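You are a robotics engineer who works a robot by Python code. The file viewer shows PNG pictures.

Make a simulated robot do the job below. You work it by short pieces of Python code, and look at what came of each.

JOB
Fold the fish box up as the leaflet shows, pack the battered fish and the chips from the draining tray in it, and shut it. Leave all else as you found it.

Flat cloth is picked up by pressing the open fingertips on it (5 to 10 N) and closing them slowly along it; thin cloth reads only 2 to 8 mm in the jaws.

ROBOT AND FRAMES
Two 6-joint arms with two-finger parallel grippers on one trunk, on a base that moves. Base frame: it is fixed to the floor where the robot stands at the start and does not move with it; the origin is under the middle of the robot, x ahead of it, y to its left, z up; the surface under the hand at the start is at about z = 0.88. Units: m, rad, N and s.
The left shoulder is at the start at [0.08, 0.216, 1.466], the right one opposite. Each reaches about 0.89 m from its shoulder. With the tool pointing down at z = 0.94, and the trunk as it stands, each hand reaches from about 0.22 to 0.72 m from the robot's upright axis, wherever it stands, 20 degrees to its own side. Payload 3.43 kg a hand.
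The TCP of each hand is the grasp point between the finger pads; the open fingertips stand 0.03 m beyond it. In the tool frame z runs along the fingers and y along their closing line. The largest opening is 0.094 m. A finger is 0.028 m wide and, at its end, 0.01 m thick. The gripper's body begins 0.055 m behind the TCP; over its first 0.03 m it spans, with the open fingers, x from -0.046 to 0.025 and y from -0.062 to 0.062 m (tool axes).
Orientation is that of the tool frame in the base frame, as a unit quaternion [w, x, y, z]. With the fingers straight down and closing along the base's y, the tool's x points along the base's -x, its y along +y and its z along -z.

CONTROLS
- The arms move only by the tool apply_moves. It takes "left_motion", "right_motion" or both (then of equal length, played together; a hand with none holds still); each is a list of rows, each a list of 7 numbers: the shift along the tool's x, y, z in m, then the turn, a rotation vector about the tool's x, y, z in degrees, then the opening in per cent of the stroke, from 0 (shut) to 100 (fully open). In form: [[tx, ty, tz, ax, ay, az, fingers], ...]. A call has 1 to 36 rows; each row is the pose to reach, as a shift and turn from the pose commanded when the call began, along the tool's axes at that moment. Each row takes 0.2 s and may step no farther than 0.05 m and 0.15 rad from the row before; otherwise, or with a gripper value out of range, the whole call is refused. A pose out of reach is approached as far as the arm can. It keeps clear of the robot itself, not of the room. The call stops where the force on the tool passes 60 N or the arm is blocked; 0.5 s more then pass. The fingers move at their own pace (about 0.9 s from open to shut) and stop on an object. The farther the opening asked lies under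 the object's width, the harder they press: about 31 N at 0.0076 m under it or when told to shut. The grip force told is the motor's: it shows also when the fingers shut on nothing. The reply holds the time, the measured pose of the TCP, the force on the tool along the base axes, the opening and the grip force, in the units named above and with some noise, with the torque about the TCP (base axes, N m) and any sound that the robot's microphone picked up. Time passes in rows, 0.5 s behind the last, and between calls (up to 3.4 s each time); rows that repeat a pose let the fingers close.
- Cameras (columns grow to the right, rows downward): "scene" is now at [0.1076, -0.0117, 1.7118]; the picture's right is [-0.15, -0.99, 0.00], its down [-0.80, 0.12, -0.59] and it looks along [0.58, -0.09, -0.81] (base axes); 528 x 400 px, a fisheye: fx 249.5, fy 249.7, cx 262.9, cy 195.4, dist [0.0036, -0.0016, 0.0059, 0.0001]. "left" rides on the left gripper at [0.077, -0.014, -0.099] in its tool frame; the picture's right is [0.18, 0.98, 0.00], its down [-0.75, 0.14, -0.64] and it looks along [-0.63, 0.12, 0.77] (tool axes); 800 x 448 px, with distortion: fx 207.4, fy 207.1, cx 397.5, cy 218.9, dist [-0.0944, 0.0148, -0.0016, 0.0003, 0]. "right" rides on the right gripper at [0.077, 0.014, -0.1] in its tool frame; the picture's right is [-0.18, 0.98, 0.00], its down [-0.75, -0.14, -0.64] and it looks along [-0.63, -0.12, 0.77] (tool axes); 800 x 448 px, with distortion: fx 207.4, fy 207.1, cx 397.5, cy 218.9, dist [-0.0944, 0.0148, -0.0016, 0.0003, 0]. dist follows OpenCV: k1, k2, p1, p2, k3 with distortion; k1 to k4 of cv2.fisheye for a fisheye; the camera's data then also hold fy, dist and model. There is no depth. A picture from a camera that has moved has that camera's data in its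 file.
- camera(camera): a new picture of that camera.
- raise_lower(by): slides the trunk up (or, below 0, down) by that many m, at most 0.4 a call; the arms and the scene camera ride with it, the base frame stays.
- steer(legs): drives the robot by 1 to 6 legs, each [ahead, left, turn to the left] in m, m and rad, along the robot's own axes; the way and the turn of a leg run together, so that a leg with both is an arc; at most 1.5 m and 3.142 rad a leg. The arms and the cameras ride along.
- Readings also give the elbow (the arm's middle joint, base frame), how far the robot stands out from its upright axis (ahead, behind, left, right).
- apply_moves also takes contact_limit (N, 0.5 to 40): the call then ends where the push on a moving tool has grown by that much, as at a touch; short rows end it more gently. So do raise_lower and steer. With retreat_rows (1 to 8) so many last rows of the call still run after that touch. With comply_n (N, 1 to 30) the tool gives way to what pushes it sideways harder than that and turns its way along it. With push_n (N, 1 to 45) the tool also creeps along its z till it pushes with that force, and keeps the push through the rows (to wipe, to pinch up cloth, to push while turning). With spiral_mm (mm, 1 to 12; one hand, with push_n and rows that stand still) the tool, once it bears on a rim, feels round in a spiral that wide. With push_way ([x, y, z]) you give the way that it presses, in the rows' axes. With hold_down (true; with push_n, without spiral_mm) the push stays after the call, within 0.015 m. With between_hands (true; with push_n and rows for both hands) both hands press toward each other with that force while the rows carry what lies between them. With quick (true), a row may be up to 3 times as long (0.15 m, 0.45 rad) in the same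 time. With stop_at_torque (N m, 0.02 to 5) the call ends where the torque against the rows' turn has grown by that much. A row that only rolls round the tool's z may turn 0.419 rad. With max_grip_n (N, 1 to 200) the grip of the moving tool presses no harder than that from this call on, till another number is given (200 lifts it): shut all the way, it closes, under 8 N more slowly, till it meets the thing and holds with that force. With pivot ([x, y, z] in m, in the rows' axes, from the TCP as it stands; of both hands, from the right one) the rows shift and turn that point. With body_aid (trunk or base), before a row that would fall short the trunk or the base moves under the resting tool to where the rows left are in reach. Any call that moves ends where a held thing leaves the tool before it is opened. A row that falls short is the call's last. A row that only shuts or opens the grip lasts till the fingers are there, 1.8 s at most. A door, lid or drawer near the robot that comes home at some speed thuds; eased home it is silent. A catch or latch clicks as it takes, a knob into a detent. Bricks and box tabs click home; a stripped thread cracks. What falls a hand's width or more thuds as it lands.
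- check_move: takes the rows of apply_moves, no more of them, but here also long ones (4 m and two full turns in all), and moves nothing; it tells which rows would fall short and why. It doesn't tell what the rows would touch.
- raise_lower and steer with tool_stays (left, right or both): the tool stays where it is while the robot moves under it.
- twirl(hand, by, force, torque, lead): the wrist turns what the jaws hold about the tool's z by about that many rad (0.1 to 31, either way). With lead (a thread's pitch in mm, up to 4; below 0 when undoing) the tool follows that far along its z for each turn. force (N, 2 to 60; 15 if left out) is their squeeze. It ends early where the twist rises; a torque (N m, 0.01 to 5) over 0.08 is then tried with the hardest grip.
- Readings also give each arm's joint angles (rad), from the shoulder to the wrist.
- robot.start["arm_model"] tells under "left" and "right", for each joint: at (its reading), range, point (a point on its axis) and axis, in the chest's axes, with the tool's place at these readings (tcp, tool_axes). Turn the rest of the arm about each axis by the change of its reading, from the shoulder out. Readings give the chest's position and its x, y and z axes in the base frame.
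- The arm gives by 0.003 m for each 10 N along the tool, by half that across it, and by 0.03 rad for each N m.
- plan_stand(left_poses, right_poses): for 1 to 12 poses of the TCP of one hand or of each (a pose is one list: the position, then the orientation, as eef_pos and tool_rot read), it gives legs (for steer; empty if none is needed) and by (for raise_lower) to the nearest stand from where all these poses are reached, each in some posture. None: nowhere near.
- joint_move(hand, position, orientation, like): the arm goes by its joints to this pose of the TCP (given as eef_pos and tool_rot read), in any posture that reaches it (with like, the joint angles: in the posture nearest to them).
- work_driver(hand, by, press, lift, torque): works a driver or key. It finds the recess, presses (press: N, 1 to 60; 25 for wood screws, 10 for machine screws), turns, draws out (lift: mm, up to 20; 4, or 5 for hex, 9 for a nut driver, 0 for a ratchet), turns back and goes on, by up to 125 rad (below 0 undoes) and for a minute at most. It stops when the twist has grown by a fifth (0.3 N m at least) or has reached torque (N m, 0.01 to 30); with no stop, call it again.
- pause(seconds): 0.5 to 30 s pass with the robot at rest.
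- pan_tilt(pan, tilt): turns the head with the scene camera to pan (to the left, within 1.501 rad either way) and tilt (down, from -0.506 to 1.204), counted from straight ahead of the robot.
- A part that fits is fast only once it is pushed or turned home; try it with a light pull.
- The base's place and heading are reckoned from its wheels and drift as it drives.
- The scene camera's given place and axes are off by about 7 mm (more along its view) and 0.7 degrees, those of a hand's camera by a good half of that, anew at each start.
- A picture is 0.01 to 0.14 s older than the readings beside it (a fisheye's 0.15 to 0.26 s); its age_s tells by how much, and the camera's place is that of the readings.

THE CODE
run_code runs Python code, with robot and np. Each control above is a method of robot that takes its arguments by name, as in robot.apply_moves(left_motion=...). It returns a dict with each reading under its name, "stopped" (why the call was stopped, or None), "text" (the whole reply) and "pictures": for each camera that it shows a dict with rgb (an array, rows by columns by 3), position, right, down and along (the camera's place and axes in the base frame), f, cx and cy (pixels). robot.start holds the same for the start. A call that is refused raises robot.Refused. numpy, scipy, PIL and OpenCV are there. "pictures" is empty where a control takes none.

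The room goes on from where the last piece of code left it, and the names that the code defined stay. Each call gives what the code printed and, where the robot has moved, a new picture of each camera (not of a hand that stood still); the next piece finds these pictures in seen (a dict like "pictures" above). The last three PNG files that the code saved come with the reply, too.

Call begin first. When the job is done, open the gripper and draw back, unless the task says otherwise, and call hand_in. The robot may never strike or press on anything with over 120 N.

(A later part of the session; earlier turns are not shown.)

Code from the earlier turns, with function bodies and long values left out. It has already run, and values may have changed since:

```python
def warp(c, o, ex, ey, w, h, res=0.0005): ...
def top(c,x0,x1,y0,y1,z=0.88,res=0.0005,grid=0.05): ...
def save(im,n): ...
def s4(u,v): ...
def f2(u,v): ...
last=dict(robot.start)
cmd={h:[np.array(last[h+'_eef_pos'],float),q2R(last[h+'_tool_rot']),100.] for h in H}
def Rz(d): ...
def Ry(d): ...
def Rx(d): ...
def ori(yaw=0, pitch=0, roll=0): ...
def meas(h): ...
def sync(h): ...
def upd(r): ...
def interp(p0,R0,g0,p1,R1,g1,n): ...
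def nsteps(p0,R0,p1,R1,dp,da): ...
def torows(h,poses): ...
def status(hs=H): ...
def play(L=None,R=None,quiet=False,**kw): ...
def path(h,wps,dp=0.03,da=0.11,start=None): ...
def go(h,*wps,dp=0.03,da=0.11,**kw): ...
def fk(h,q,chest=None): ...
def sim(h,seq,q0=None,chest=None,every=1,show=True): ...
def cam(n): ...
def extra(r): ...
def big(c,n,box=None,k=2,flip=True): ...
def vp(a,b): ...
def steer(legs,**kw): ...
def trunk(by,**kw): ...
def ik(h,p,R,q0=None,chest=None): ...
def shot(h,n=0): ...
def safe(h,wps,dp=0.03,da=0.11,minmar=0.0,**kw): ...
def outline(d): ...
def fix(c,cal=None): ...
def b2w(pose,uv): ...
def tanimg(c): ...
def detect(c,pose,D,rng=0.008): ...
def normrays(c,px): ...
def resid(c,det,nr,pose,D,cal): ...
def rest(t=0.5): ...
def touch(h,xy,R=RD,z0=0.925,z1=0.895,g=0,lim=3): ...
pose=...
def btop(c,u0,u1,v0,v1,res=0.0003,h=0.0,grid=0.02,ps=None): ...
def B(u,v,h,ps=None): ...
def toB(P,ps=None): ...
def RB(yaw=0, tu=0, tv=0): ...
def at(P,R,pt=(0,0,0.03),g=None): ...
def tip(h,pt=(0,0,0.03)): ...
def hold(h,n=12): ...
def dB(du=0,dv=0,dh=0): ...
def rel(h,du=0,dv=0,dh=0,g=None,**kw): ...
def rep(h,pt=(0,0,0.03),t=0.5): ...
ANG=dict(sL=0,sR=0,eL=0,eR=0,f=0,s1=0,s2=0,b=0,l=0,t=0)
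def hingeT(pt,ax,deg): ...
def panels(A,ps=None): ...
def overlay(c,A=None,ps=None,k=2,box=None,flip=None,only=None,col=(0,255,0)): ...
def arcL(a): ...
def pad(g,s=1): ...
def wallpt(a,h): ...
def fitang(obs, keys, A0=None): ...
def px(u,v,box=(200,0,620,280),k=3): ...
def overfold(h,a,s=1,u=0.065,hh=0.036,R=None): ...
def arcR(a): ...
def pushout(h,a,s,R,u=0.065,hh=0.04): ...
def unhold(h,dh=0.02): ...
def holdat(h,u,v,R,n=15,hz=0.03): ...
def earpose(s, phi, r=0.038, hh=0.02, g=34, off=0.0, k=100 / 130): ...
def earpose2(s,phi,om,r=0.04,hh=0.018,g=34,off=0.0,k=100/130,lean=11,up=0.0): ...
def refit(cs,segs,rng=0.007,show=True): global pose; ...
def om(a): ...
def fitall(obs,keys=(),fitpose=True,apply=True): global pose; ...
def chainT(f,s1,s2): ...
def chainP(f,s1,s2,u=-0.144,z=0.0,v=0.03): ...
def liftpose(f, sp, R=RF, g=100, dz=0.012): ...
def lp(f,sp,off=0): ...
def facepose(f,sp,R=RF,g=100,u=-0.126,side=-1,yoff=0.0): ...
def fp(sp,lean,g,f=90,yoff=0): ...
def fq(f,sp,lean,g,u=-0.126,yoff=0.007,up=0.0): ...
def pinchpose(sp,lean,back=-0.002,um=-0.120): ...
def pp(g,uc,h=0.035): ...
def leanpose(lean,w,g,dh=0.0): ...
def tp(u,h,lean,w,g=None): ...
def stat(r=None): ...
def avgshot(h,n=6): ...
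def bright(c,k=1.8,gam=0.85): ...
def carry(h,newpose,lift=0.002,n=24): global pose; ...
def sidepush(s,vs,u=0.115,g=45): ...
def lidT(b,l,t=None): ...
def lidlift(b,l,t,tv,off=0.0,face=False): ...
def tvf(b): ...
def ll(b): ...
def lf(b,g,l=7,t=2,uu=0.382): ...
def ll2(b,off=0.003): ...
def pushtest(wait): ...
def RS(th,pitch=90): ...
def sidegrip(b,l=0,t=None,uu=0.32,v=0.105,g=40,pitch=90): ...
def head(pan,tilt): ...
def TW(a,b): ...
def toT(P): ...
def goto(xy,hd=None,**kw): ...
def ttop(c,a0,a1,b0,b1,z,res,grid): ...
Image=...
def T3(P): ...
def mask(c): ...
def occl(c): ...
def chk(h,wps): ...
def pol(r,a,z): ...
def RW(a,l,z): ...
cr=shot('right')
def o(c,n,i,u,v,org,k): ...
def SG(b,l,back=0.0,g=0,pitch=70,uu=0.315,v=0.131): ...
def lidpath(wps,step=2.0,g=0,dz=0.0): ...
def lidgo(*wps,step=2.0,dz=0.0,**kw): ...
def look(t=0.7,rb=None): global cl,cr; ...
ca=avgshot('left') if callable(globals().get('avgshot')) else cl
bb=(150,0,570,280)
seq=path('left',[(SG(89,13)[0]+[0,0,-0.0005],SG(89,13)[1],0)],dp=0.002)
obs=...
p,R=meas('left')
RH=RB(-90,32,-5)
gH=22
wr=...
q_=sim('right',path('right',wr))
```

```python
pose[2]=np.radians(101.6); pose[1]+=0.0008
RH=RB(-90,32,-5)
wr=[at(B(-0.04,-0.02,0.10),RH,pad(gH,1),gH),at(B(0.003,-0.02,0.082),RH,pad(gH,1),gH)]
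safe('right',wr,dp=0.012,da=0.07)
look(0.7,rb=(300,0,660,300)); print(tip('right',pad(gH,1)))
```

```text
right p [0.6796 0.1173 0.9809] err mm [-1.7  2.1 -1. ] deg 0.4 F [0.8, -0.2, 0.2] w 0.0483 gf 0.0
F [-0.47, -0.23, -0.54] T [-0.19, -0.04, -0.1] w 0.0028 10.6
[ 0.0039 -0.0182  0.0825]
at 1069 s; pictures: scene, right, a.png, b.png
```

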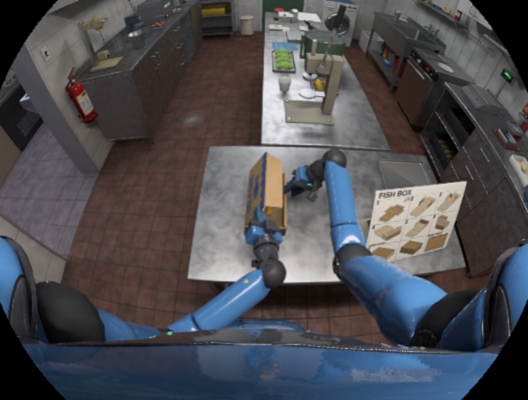

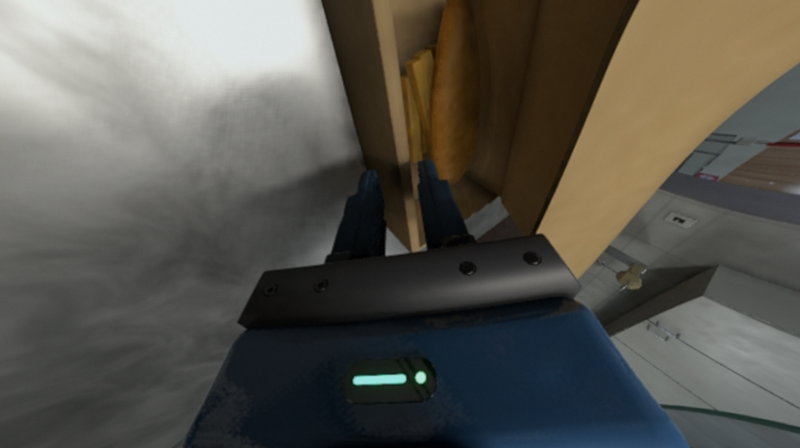

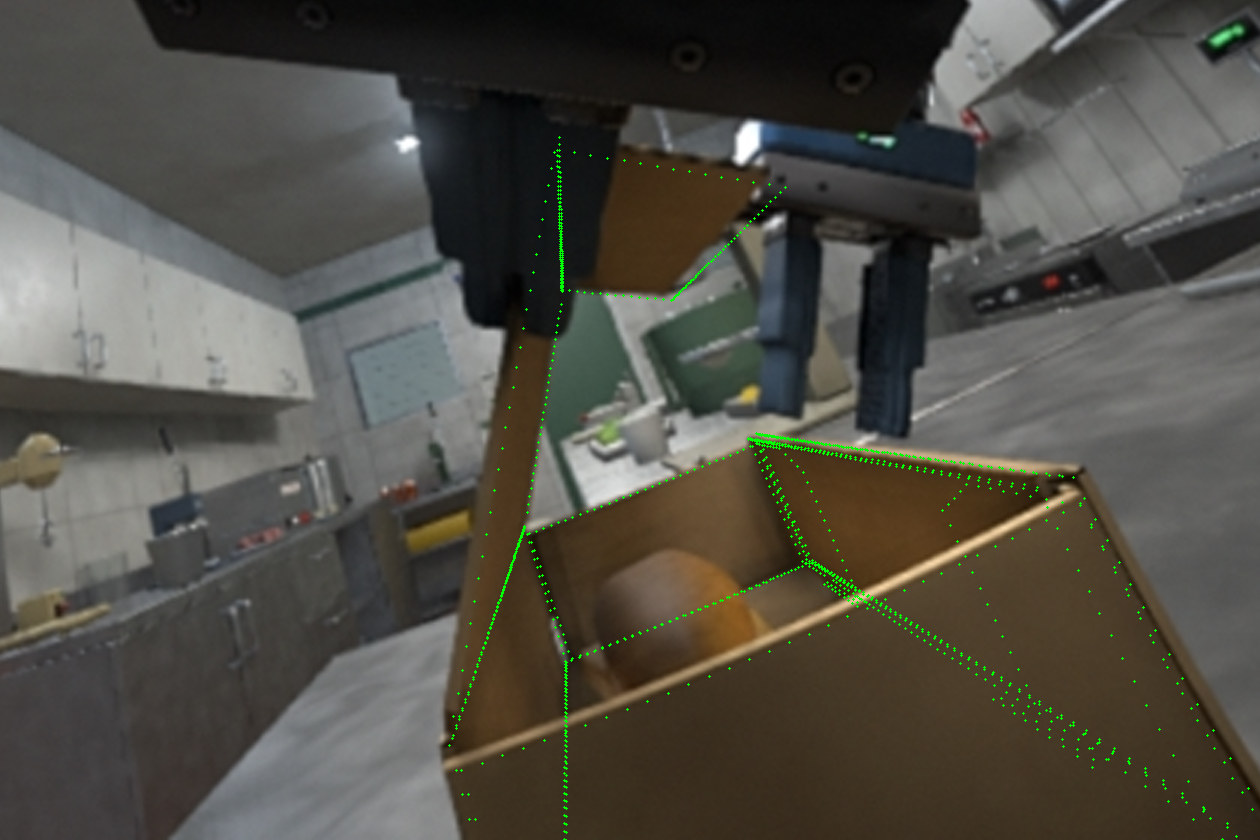

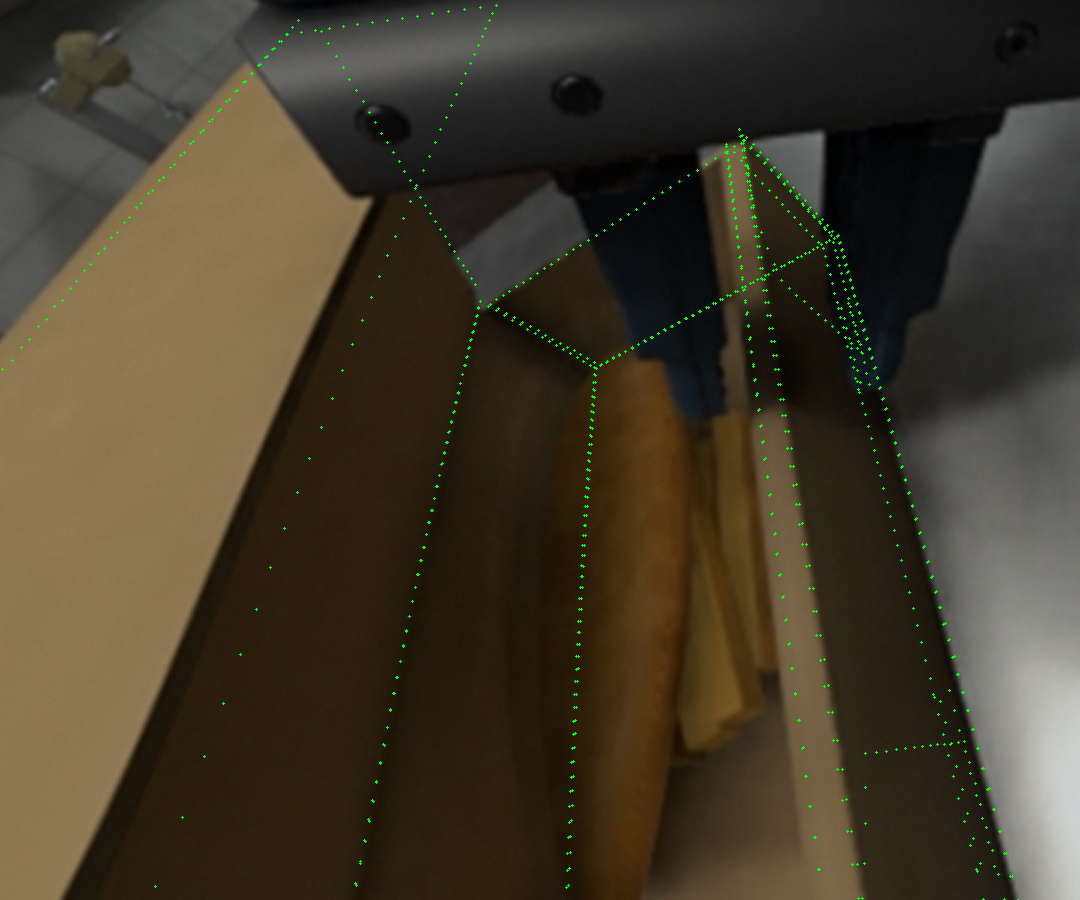

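```python
r=safe('right',[at(B(0.002,-0.02,0.066),RH,pad(gH,1),gH)],dp=0.001,contact_limit=2.5)
print(tip('right',pad(gH,1)))
def holdv(h,n):
    R=cmd[h][1]
    r=robot.apply_moves(**{h+'_motion':[[0,0,0,0,0,0,cmd[h][2]]]*6},push_n=n,push_way=[float(x) for x in R.T@np.array([0,0,-1.])],hold_down=True); upd(r); sync(h); print('hold',extra(r),last[h+'_force'])
holdv('right',6)
look(0.7,rb=(300,0,660,300)); print(tip('right',pad(gH,1)),last['right_mean force'])
```

```text
> stopped in row 11 (right hand): the force on the tool changed by as much as was asked; the commanded pose now lies on the row's line, as far along as the tool got
STOPPED stopped in row 11 (right hand): the force on the tool changed by as much as was asked; the commanded pose now lies on the row's line, as far along as the tool got
  right p [0.6799 0.1151 0.9743] err mm [0. 0. 0.] deg 0.0 F [-0.7, 0.4, 1.0] w 0.0212 gf 0.2
[ 0.0031 -0.0185  0.0743]
hold  [1.0, 0.8, 6.4]
F [0.72, -0.68, -0.68] T [-0.17, -0.08, -0.12] w 0.0028 10.7
[ 0.0018 -0.0183  0.0731] [0.53, 0.22, 5.87]
at 1073 s; pictures: scene, right, a.png, b.png
```

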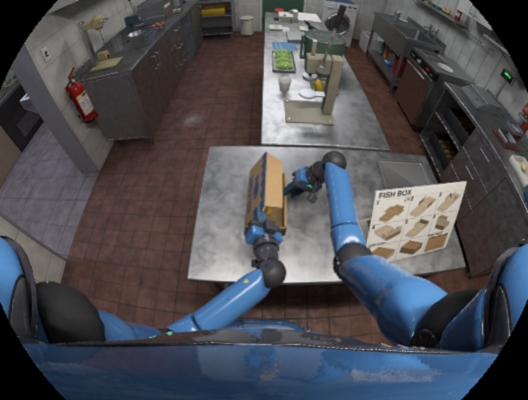

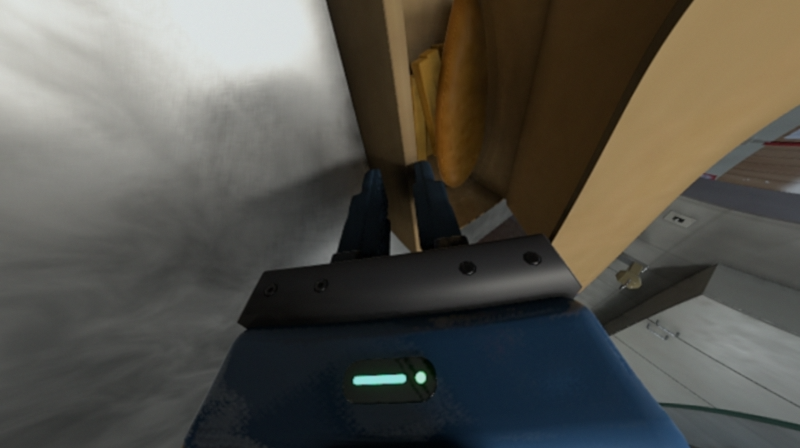

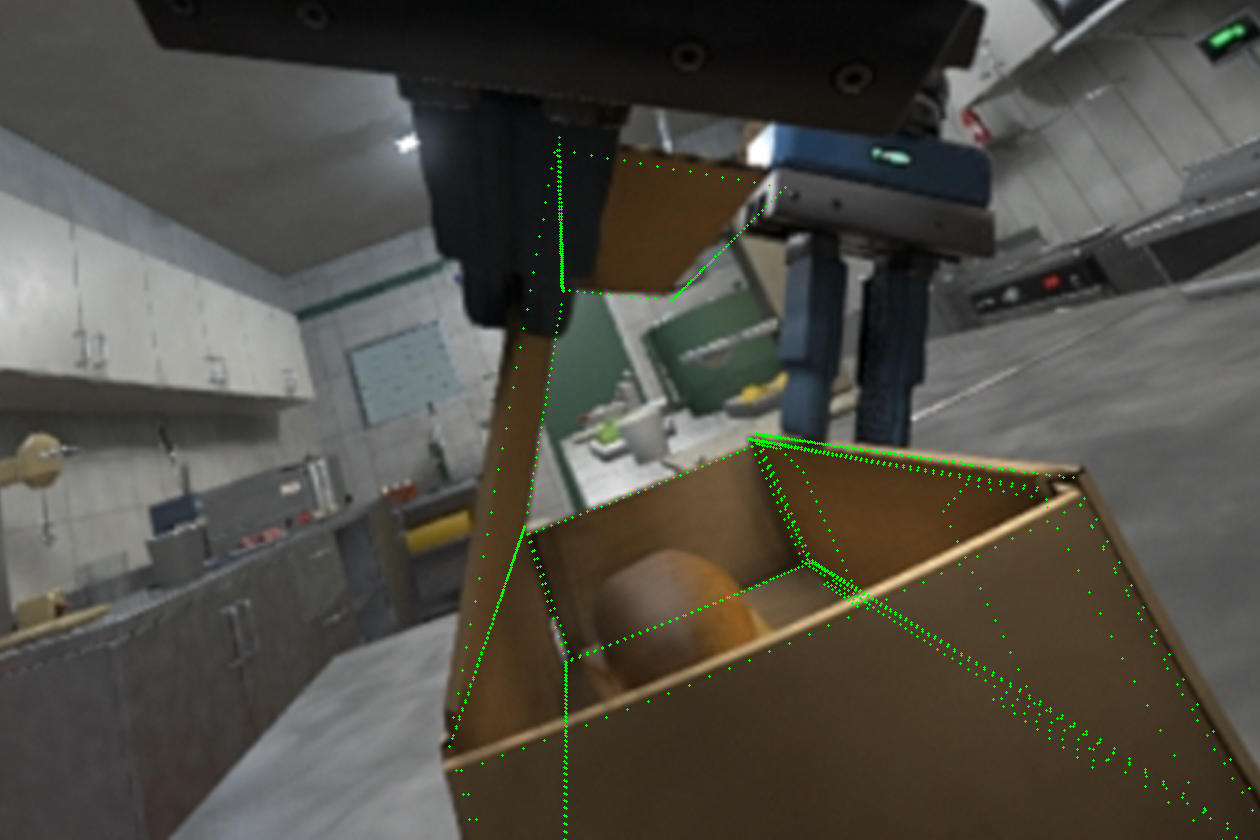

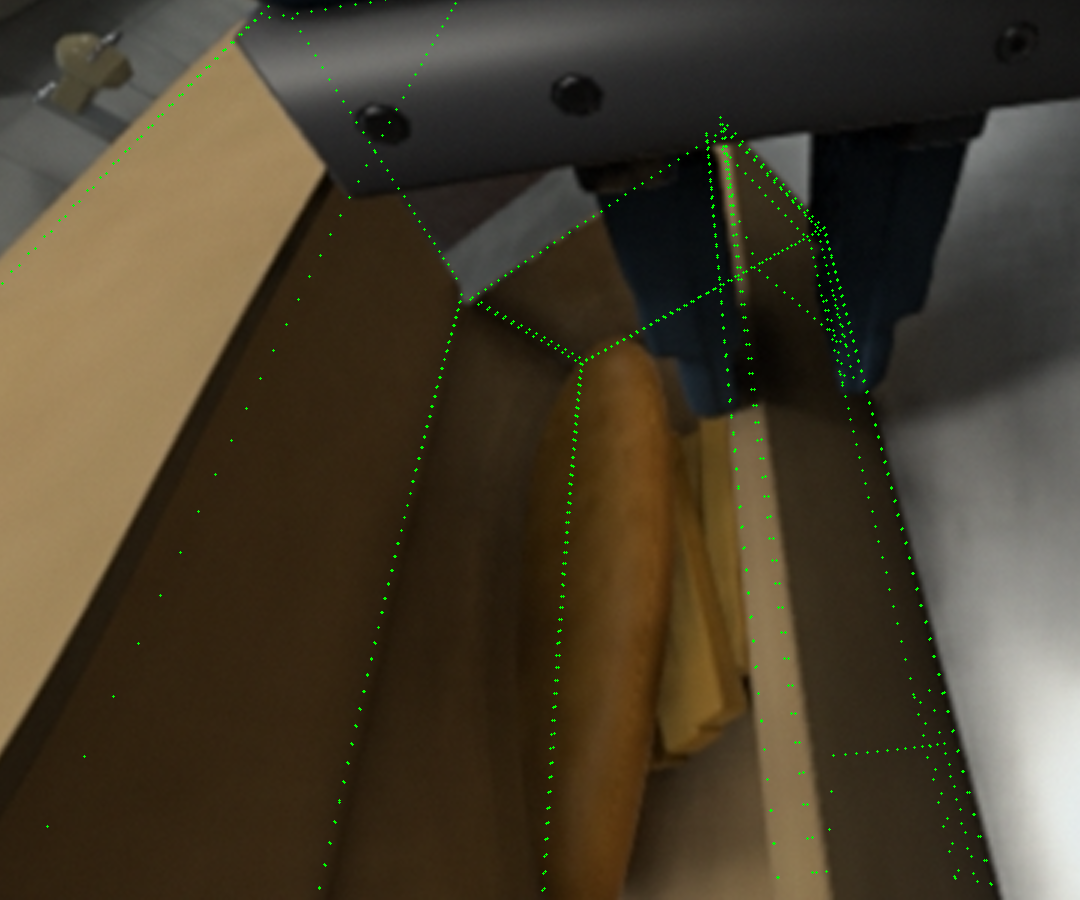

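```python
print(toB(SG(ANG['b'],ANG['l'])[0]),toB(cmd['left'][0]))
lidgo((78,42),dz=-0.001,step=1.5,contact_limit=8); rest(0.5); print(last['left_mean force'],last['right_mean force'],last['left_ft_torque'])
lidgo((64,62),dz=-0.001,step=1.5,contact_limit=8)
look(0.7,rb=(300,0,660,300)); print(tip('right',pad(gH,1)),last['right_mean force'])
```

```text
[0.0879 0.131  0.162 ] [0.0888 0.1317 0.1605]
left rows 10 worst margin,row,joint (0.731, 9, 3) err 0.0000 jump 0.00 q end [-0.83 -0.16  0.    1.84 -1.16 -1.05  0.72]
  left p [0.5116 0.208  1.0412] err mm [ 1.9 -0.7  1.7] deg 0.5 F [0.0, -0.5, 0.1] w 0.0029 gf 7.6
[0.49, -0.52, 1.23] [0.31, 0.14, 0.04] [-0.11, -0.03, -0.09]
left rows 14 worst margin,row,joint (0.732, 0, 3) err 0.0000 jump 0.00 q end [-0.83 -0.16  0.    1.79 -1.21 -1.06  0.68]
  > stopped in row 12 (left hand): the force on the tool changed by as much as was asked; the commanded pose now lies on the row's line, as far along as the tool got
STOPPED stopped in row 12 (left hand): the force on the tool changed by as much as was asked; the commanded pose now lies on the row's line, as far along as the tool got
  left p [0.5095 0.2125 1.0361] err mm [0. 0. 0.] deg 0.0 F [-2.1, -0.8, 1.8] w 0.0028 gf 7.6
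F [-1.25, -0.41, 0.62] T [-0.1, 0.03, -0.08] w 0.0028 7.4
[ 0.0035 -0.0182  0.0557] [0.08, 0.11, 0.02]
at 1080 s; pictures: scene, right, left, a.png, b.png
```

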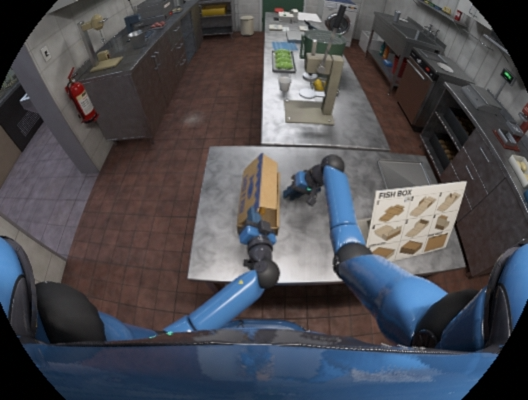

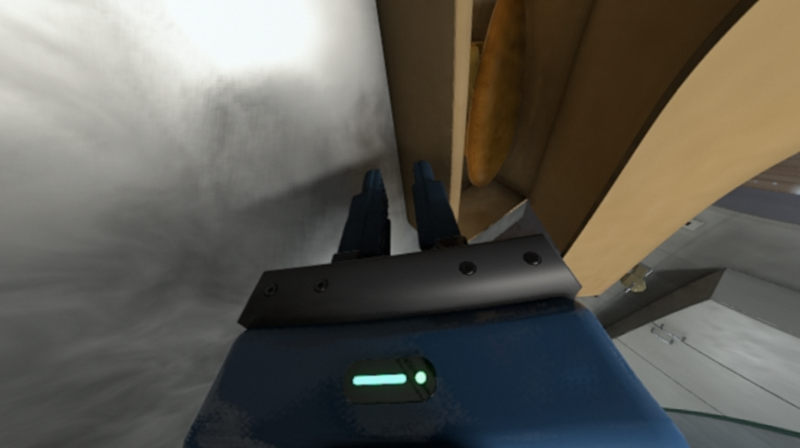

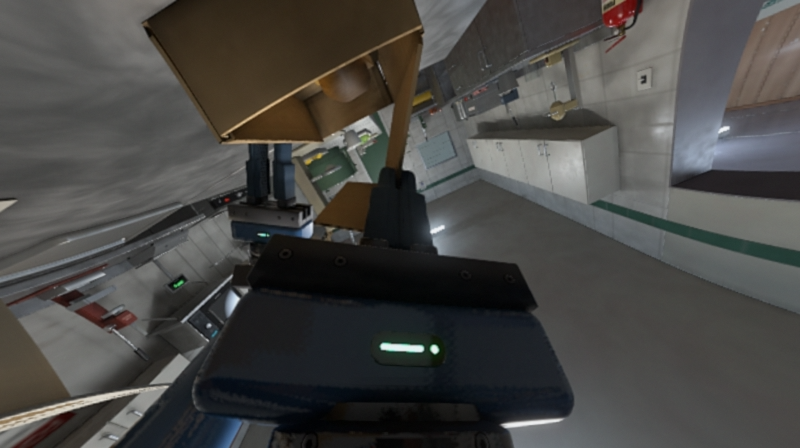

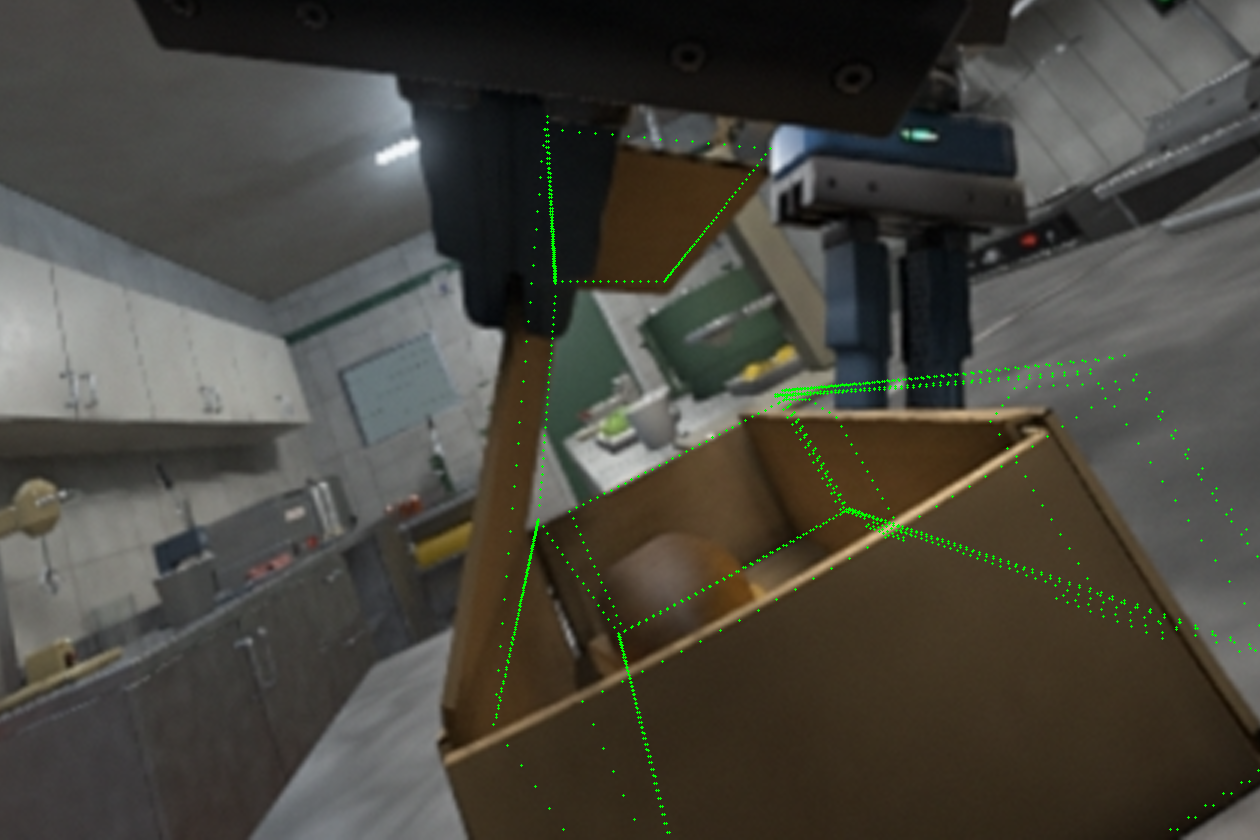

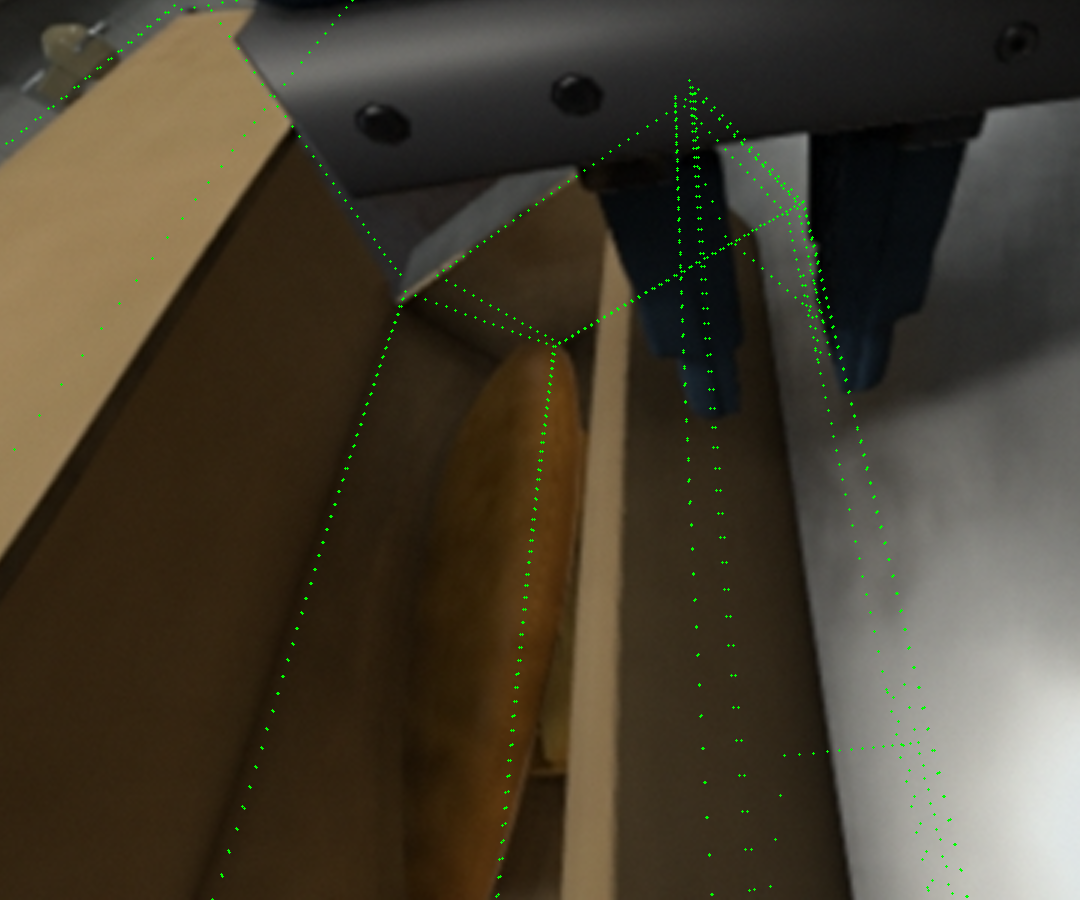

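```python
obs=[(cl,'sL',2,*px(449,760,bb)),(cl,'sL',3,*px(1045,432,bb)),(cl,'sR',2,*px(535,524,bb)),(cl,'sR',3,*px(744,419,bb)),(cl,'b',2,*px(447,742,bb))]
fitall(obs,['b'],apply=True)
def lidnow():
    p,R=meas('left'); y=R[:,1]; eu=np.array([np.cos(pose[2]),np.sin(pose[2]),0])
    th=90+np.degrees(np.arctan2(y[2],y@eu)); 
    ANG['l']=th-ANG['b']; print('sum %.1f b %.1f l %.1f'%(th,ANG['b'],ANG['l']),np.linalg.inv(lidT(ANG['b'],ANG['l']))@np.r_[toB(p),1])
lidnow()
sync('right'); p,R,g=cmd['right']
safe('right',[(p+B(-0.02,0,0.03)-B(0,0,0),R,g)],dp=0.01)
print(toB(SG(ANG['b'],ANG['l'])[0]),toB(cmd['left'][0]))
```

```text
pose [0.6522 0.1573] yaw 100.7 {'b': 92.3} res [-1.6 -0.6 -0.3 -2.8  1.6 -1.8 -1.7  0.2  0.6  1.6]
sum 124.9 b 92.3 l 32.6 [0.3151 0.1296 0.0013 1.    ]
  right p [0.6816 0.0948 0.9845] err mm [-1.7 -0.9 -1.2] deg 0.0 F [-0.1, -0.1, 0.1] w 0.0212 gf 0.1
[0.0794 0.131  0.1573] [0.0808 0.13   0.1561]
at 1081 s; pictures: scene, right
```

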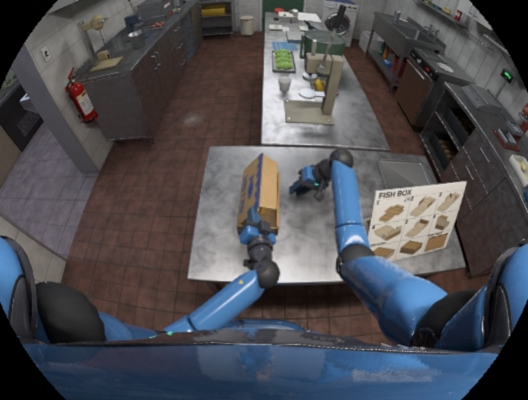

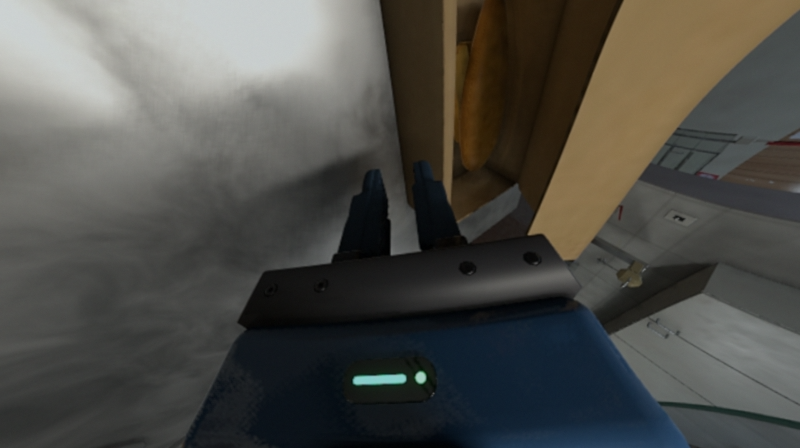

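```python
pose[2]=np.radians(101.3)
lidgo((91.5,11.5),dz=-0.001,step=1.5); rest(0.7); print(last['left_mean force'],last['left_ft_torque'])
p,R,_=cmd['left']
play(L=[(p,R,70)]*6)
look(2.0,rb=(300,0,660,300))
```

```text
left rows 15 worst margin,row,joint (0.571, 14, 3) err 0.0000 jump 0.02 q end [-0.68 -0.27  0.    1.99 -0.96 -0.87  0.8 ]
  left p [0.5012 0.2456 1.0522] err mm [ 0.3 -0.5  0.2] deg 0.1 F [0.2, 0.5, -1.5] w 0.0026 gf 9.1
[-0.23, 0.11, -1.45] [0.0, 0.07, 0.05]
  left p [0.5009 0.2454 1.0522] err mm [ 0.  -0.7  0.2] deg 0.2 F [-0.7, -0.4, -0.1] w 0.0661 gf 0.0
F [-0.02, -0.07, -0.04] T [-0.01, 0.0, 0.0] w 0.0661 0.1
at 1089 s; pictures: scene, left, a.png, b.png
```

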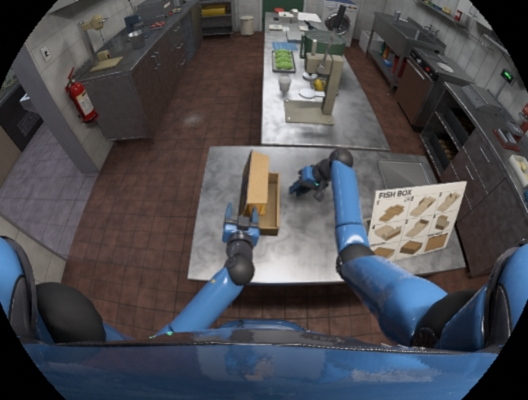

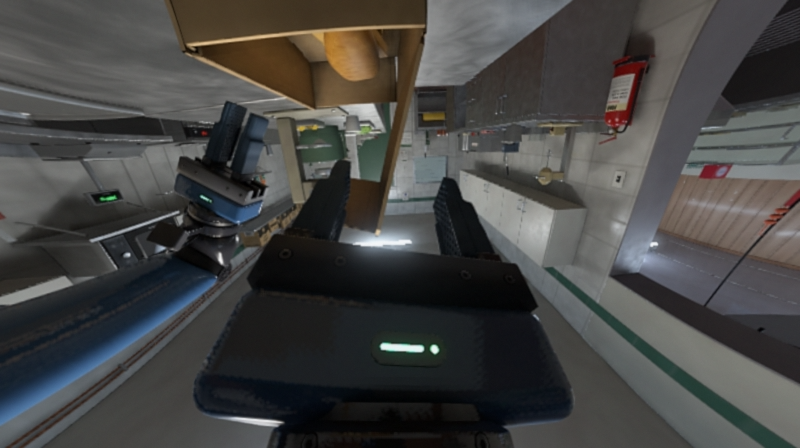

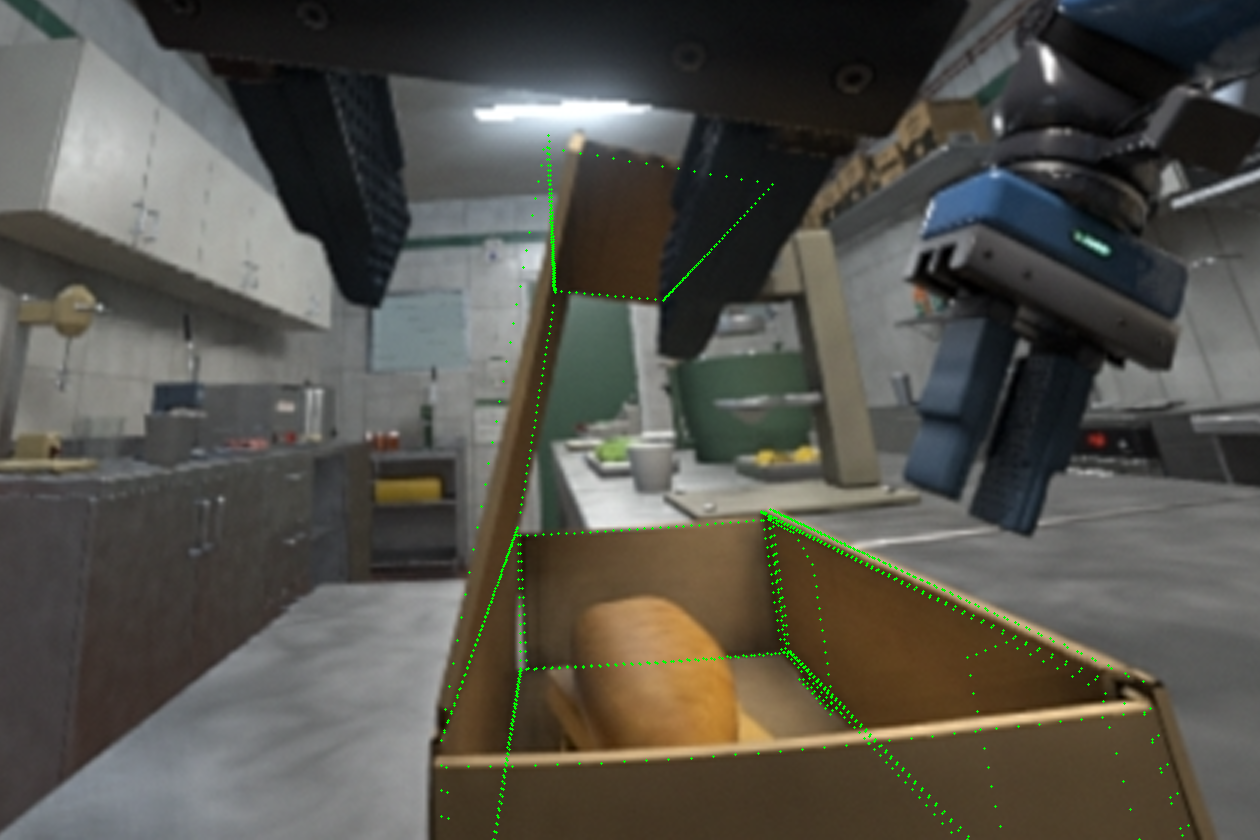

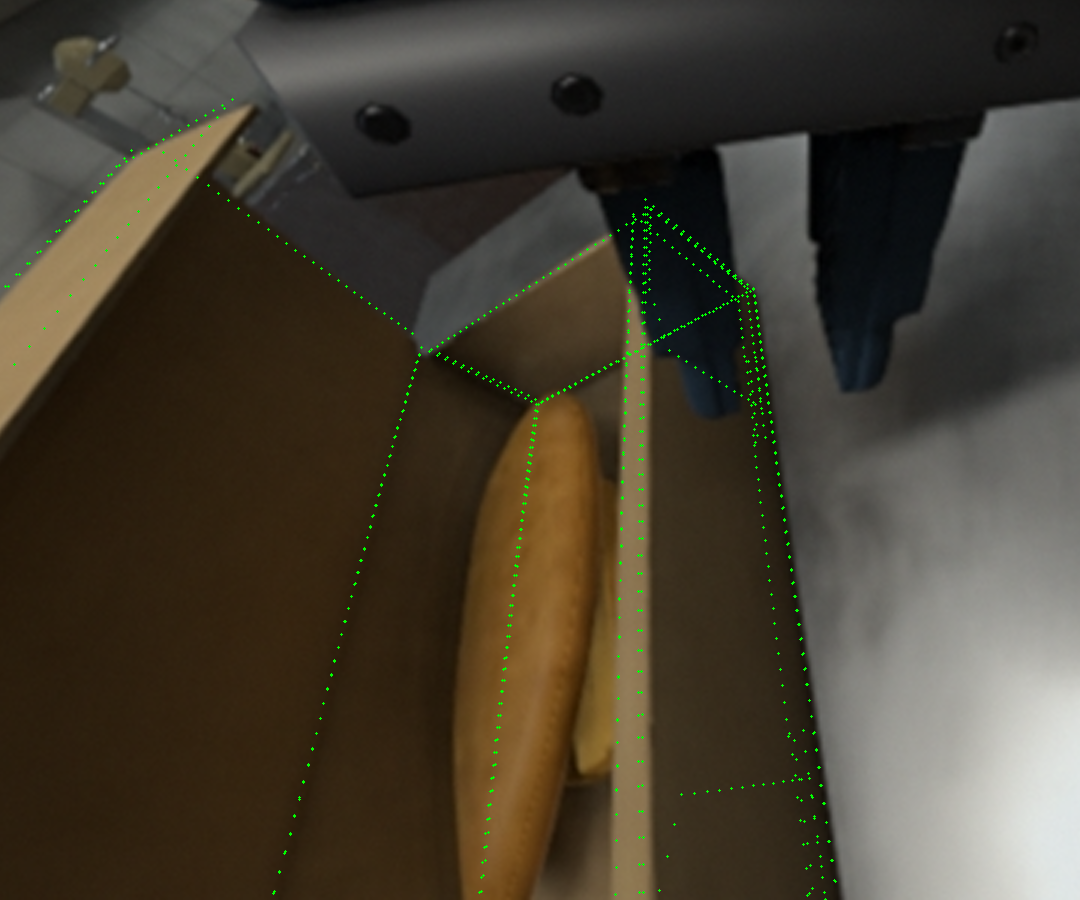

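```python
c0=avgshot('left'); r=rest(30); print(extra(r)); r=rest(30); print(extra(r)); c1=avgshot('left')
def two(c0,c1,box,k,n):
    ims=[np.array(Image.fromarray(np.ascontiguousarray(c['rgb'][box[1]:box[3],box[0]:box[2]][::-1,::-1])).resize(((box[2]-box[0])*k,(box[3]-box[1])*k),Image.LANCZOS)) for c in (c0,c1)]
    Image.fromarray(np.hstack(ims)).save(n)
two(c0,c1,(375,0,445,120),8,'/tmp/a.png'); two(c0,c1,(320,130,440,250),5,'/tmp/b.png')
```

```text
at 1149 s; pictures: scene, a.png, b.png
```

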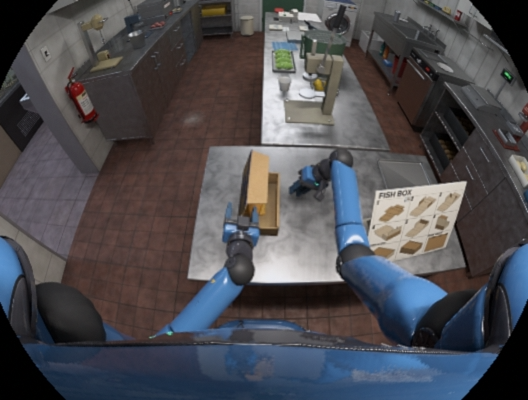

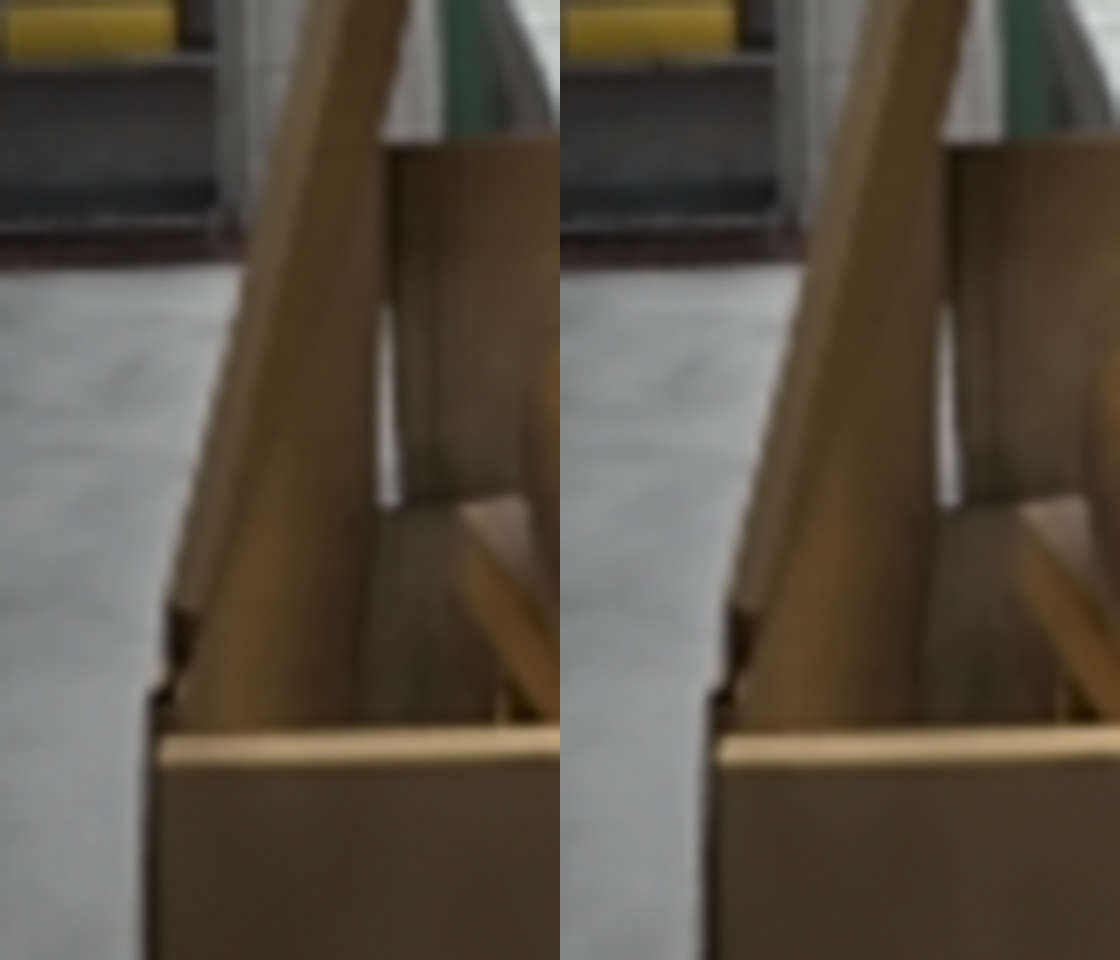

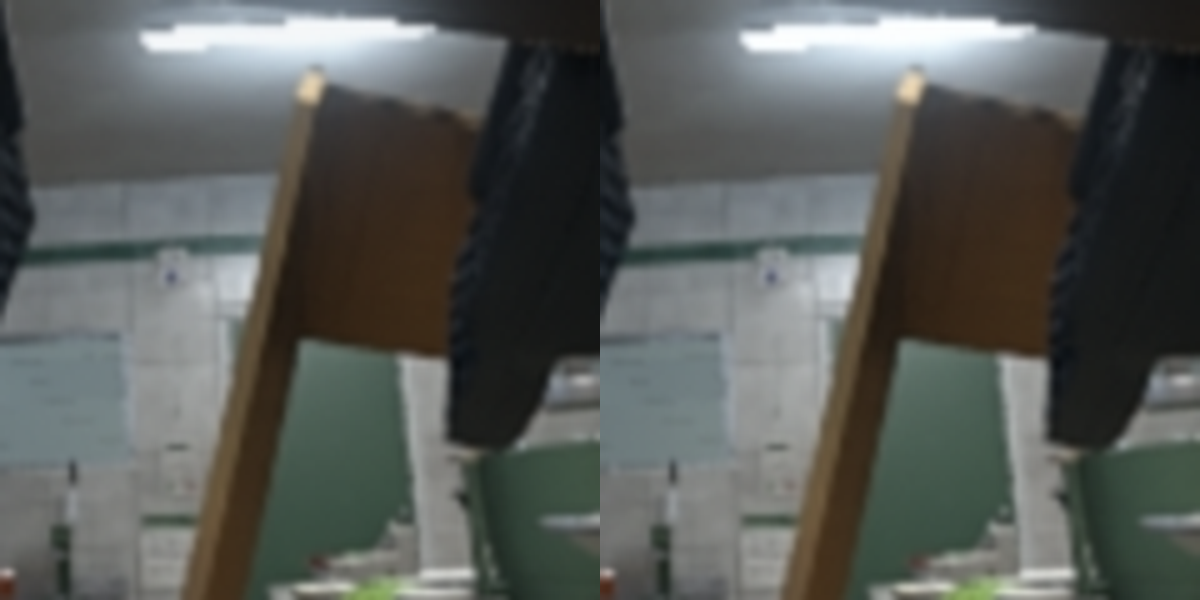

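```python
obs=[(cl,'sL',2,*px(438,763,bb)),(cl,'sL',3,*px(1147,703,bb)),(cl,'sR',2,*px(524,536,bb)),(cl,'sR',3,*px(765,519,bb)),(cl,'b',2,*px(437,743,bb)),(cl,'l',5,*px(572,146,bb)),
     (cr,'t',1,*px(252,106,(300,0,660,300))),(cr,'sR',2,*px(432,354,(300,0,660,300)))]
fitall(obs,['b','l','t'],apply=True)
b0,l0=ANG['b'],ANG['l']
safe('left',[SG(b0,l0,0,30)],dp=0.004,da=0.03); rest(0.8)
p,R=meas('left'); print(np.linalg.inv(lidT(b0,l0))@np.r_[toB(p),1])
look(0.5,rb=(300,0,660,300))
```

```text
pose [0.6517 0.158 ] yaw 101.6 {'b': 91.5, 'l': 14.4, 't': 87.6} res [-2.1 -2.1  0.9 -3.4  2.3  0.1 -0.5 -0.1 -0.5  0.3  1.4 -2.  -1.   1.1  1.1  0.5]
  left p [0.5024 0.2398 1.0538] err mm [ 1.4 -1.4  2. ] deg 0.3 F [0.9, 0.0, 0.0] w 0.0509 gf 0.1
[0.3158 0.1306 0.0013 1.    ]
F [0.05, -0.11, 0.0] T [-0.02, 0.0, -0.02] w 0.03 0.1
at 1152 s; pictures: scene, left, a.png, b.png
```

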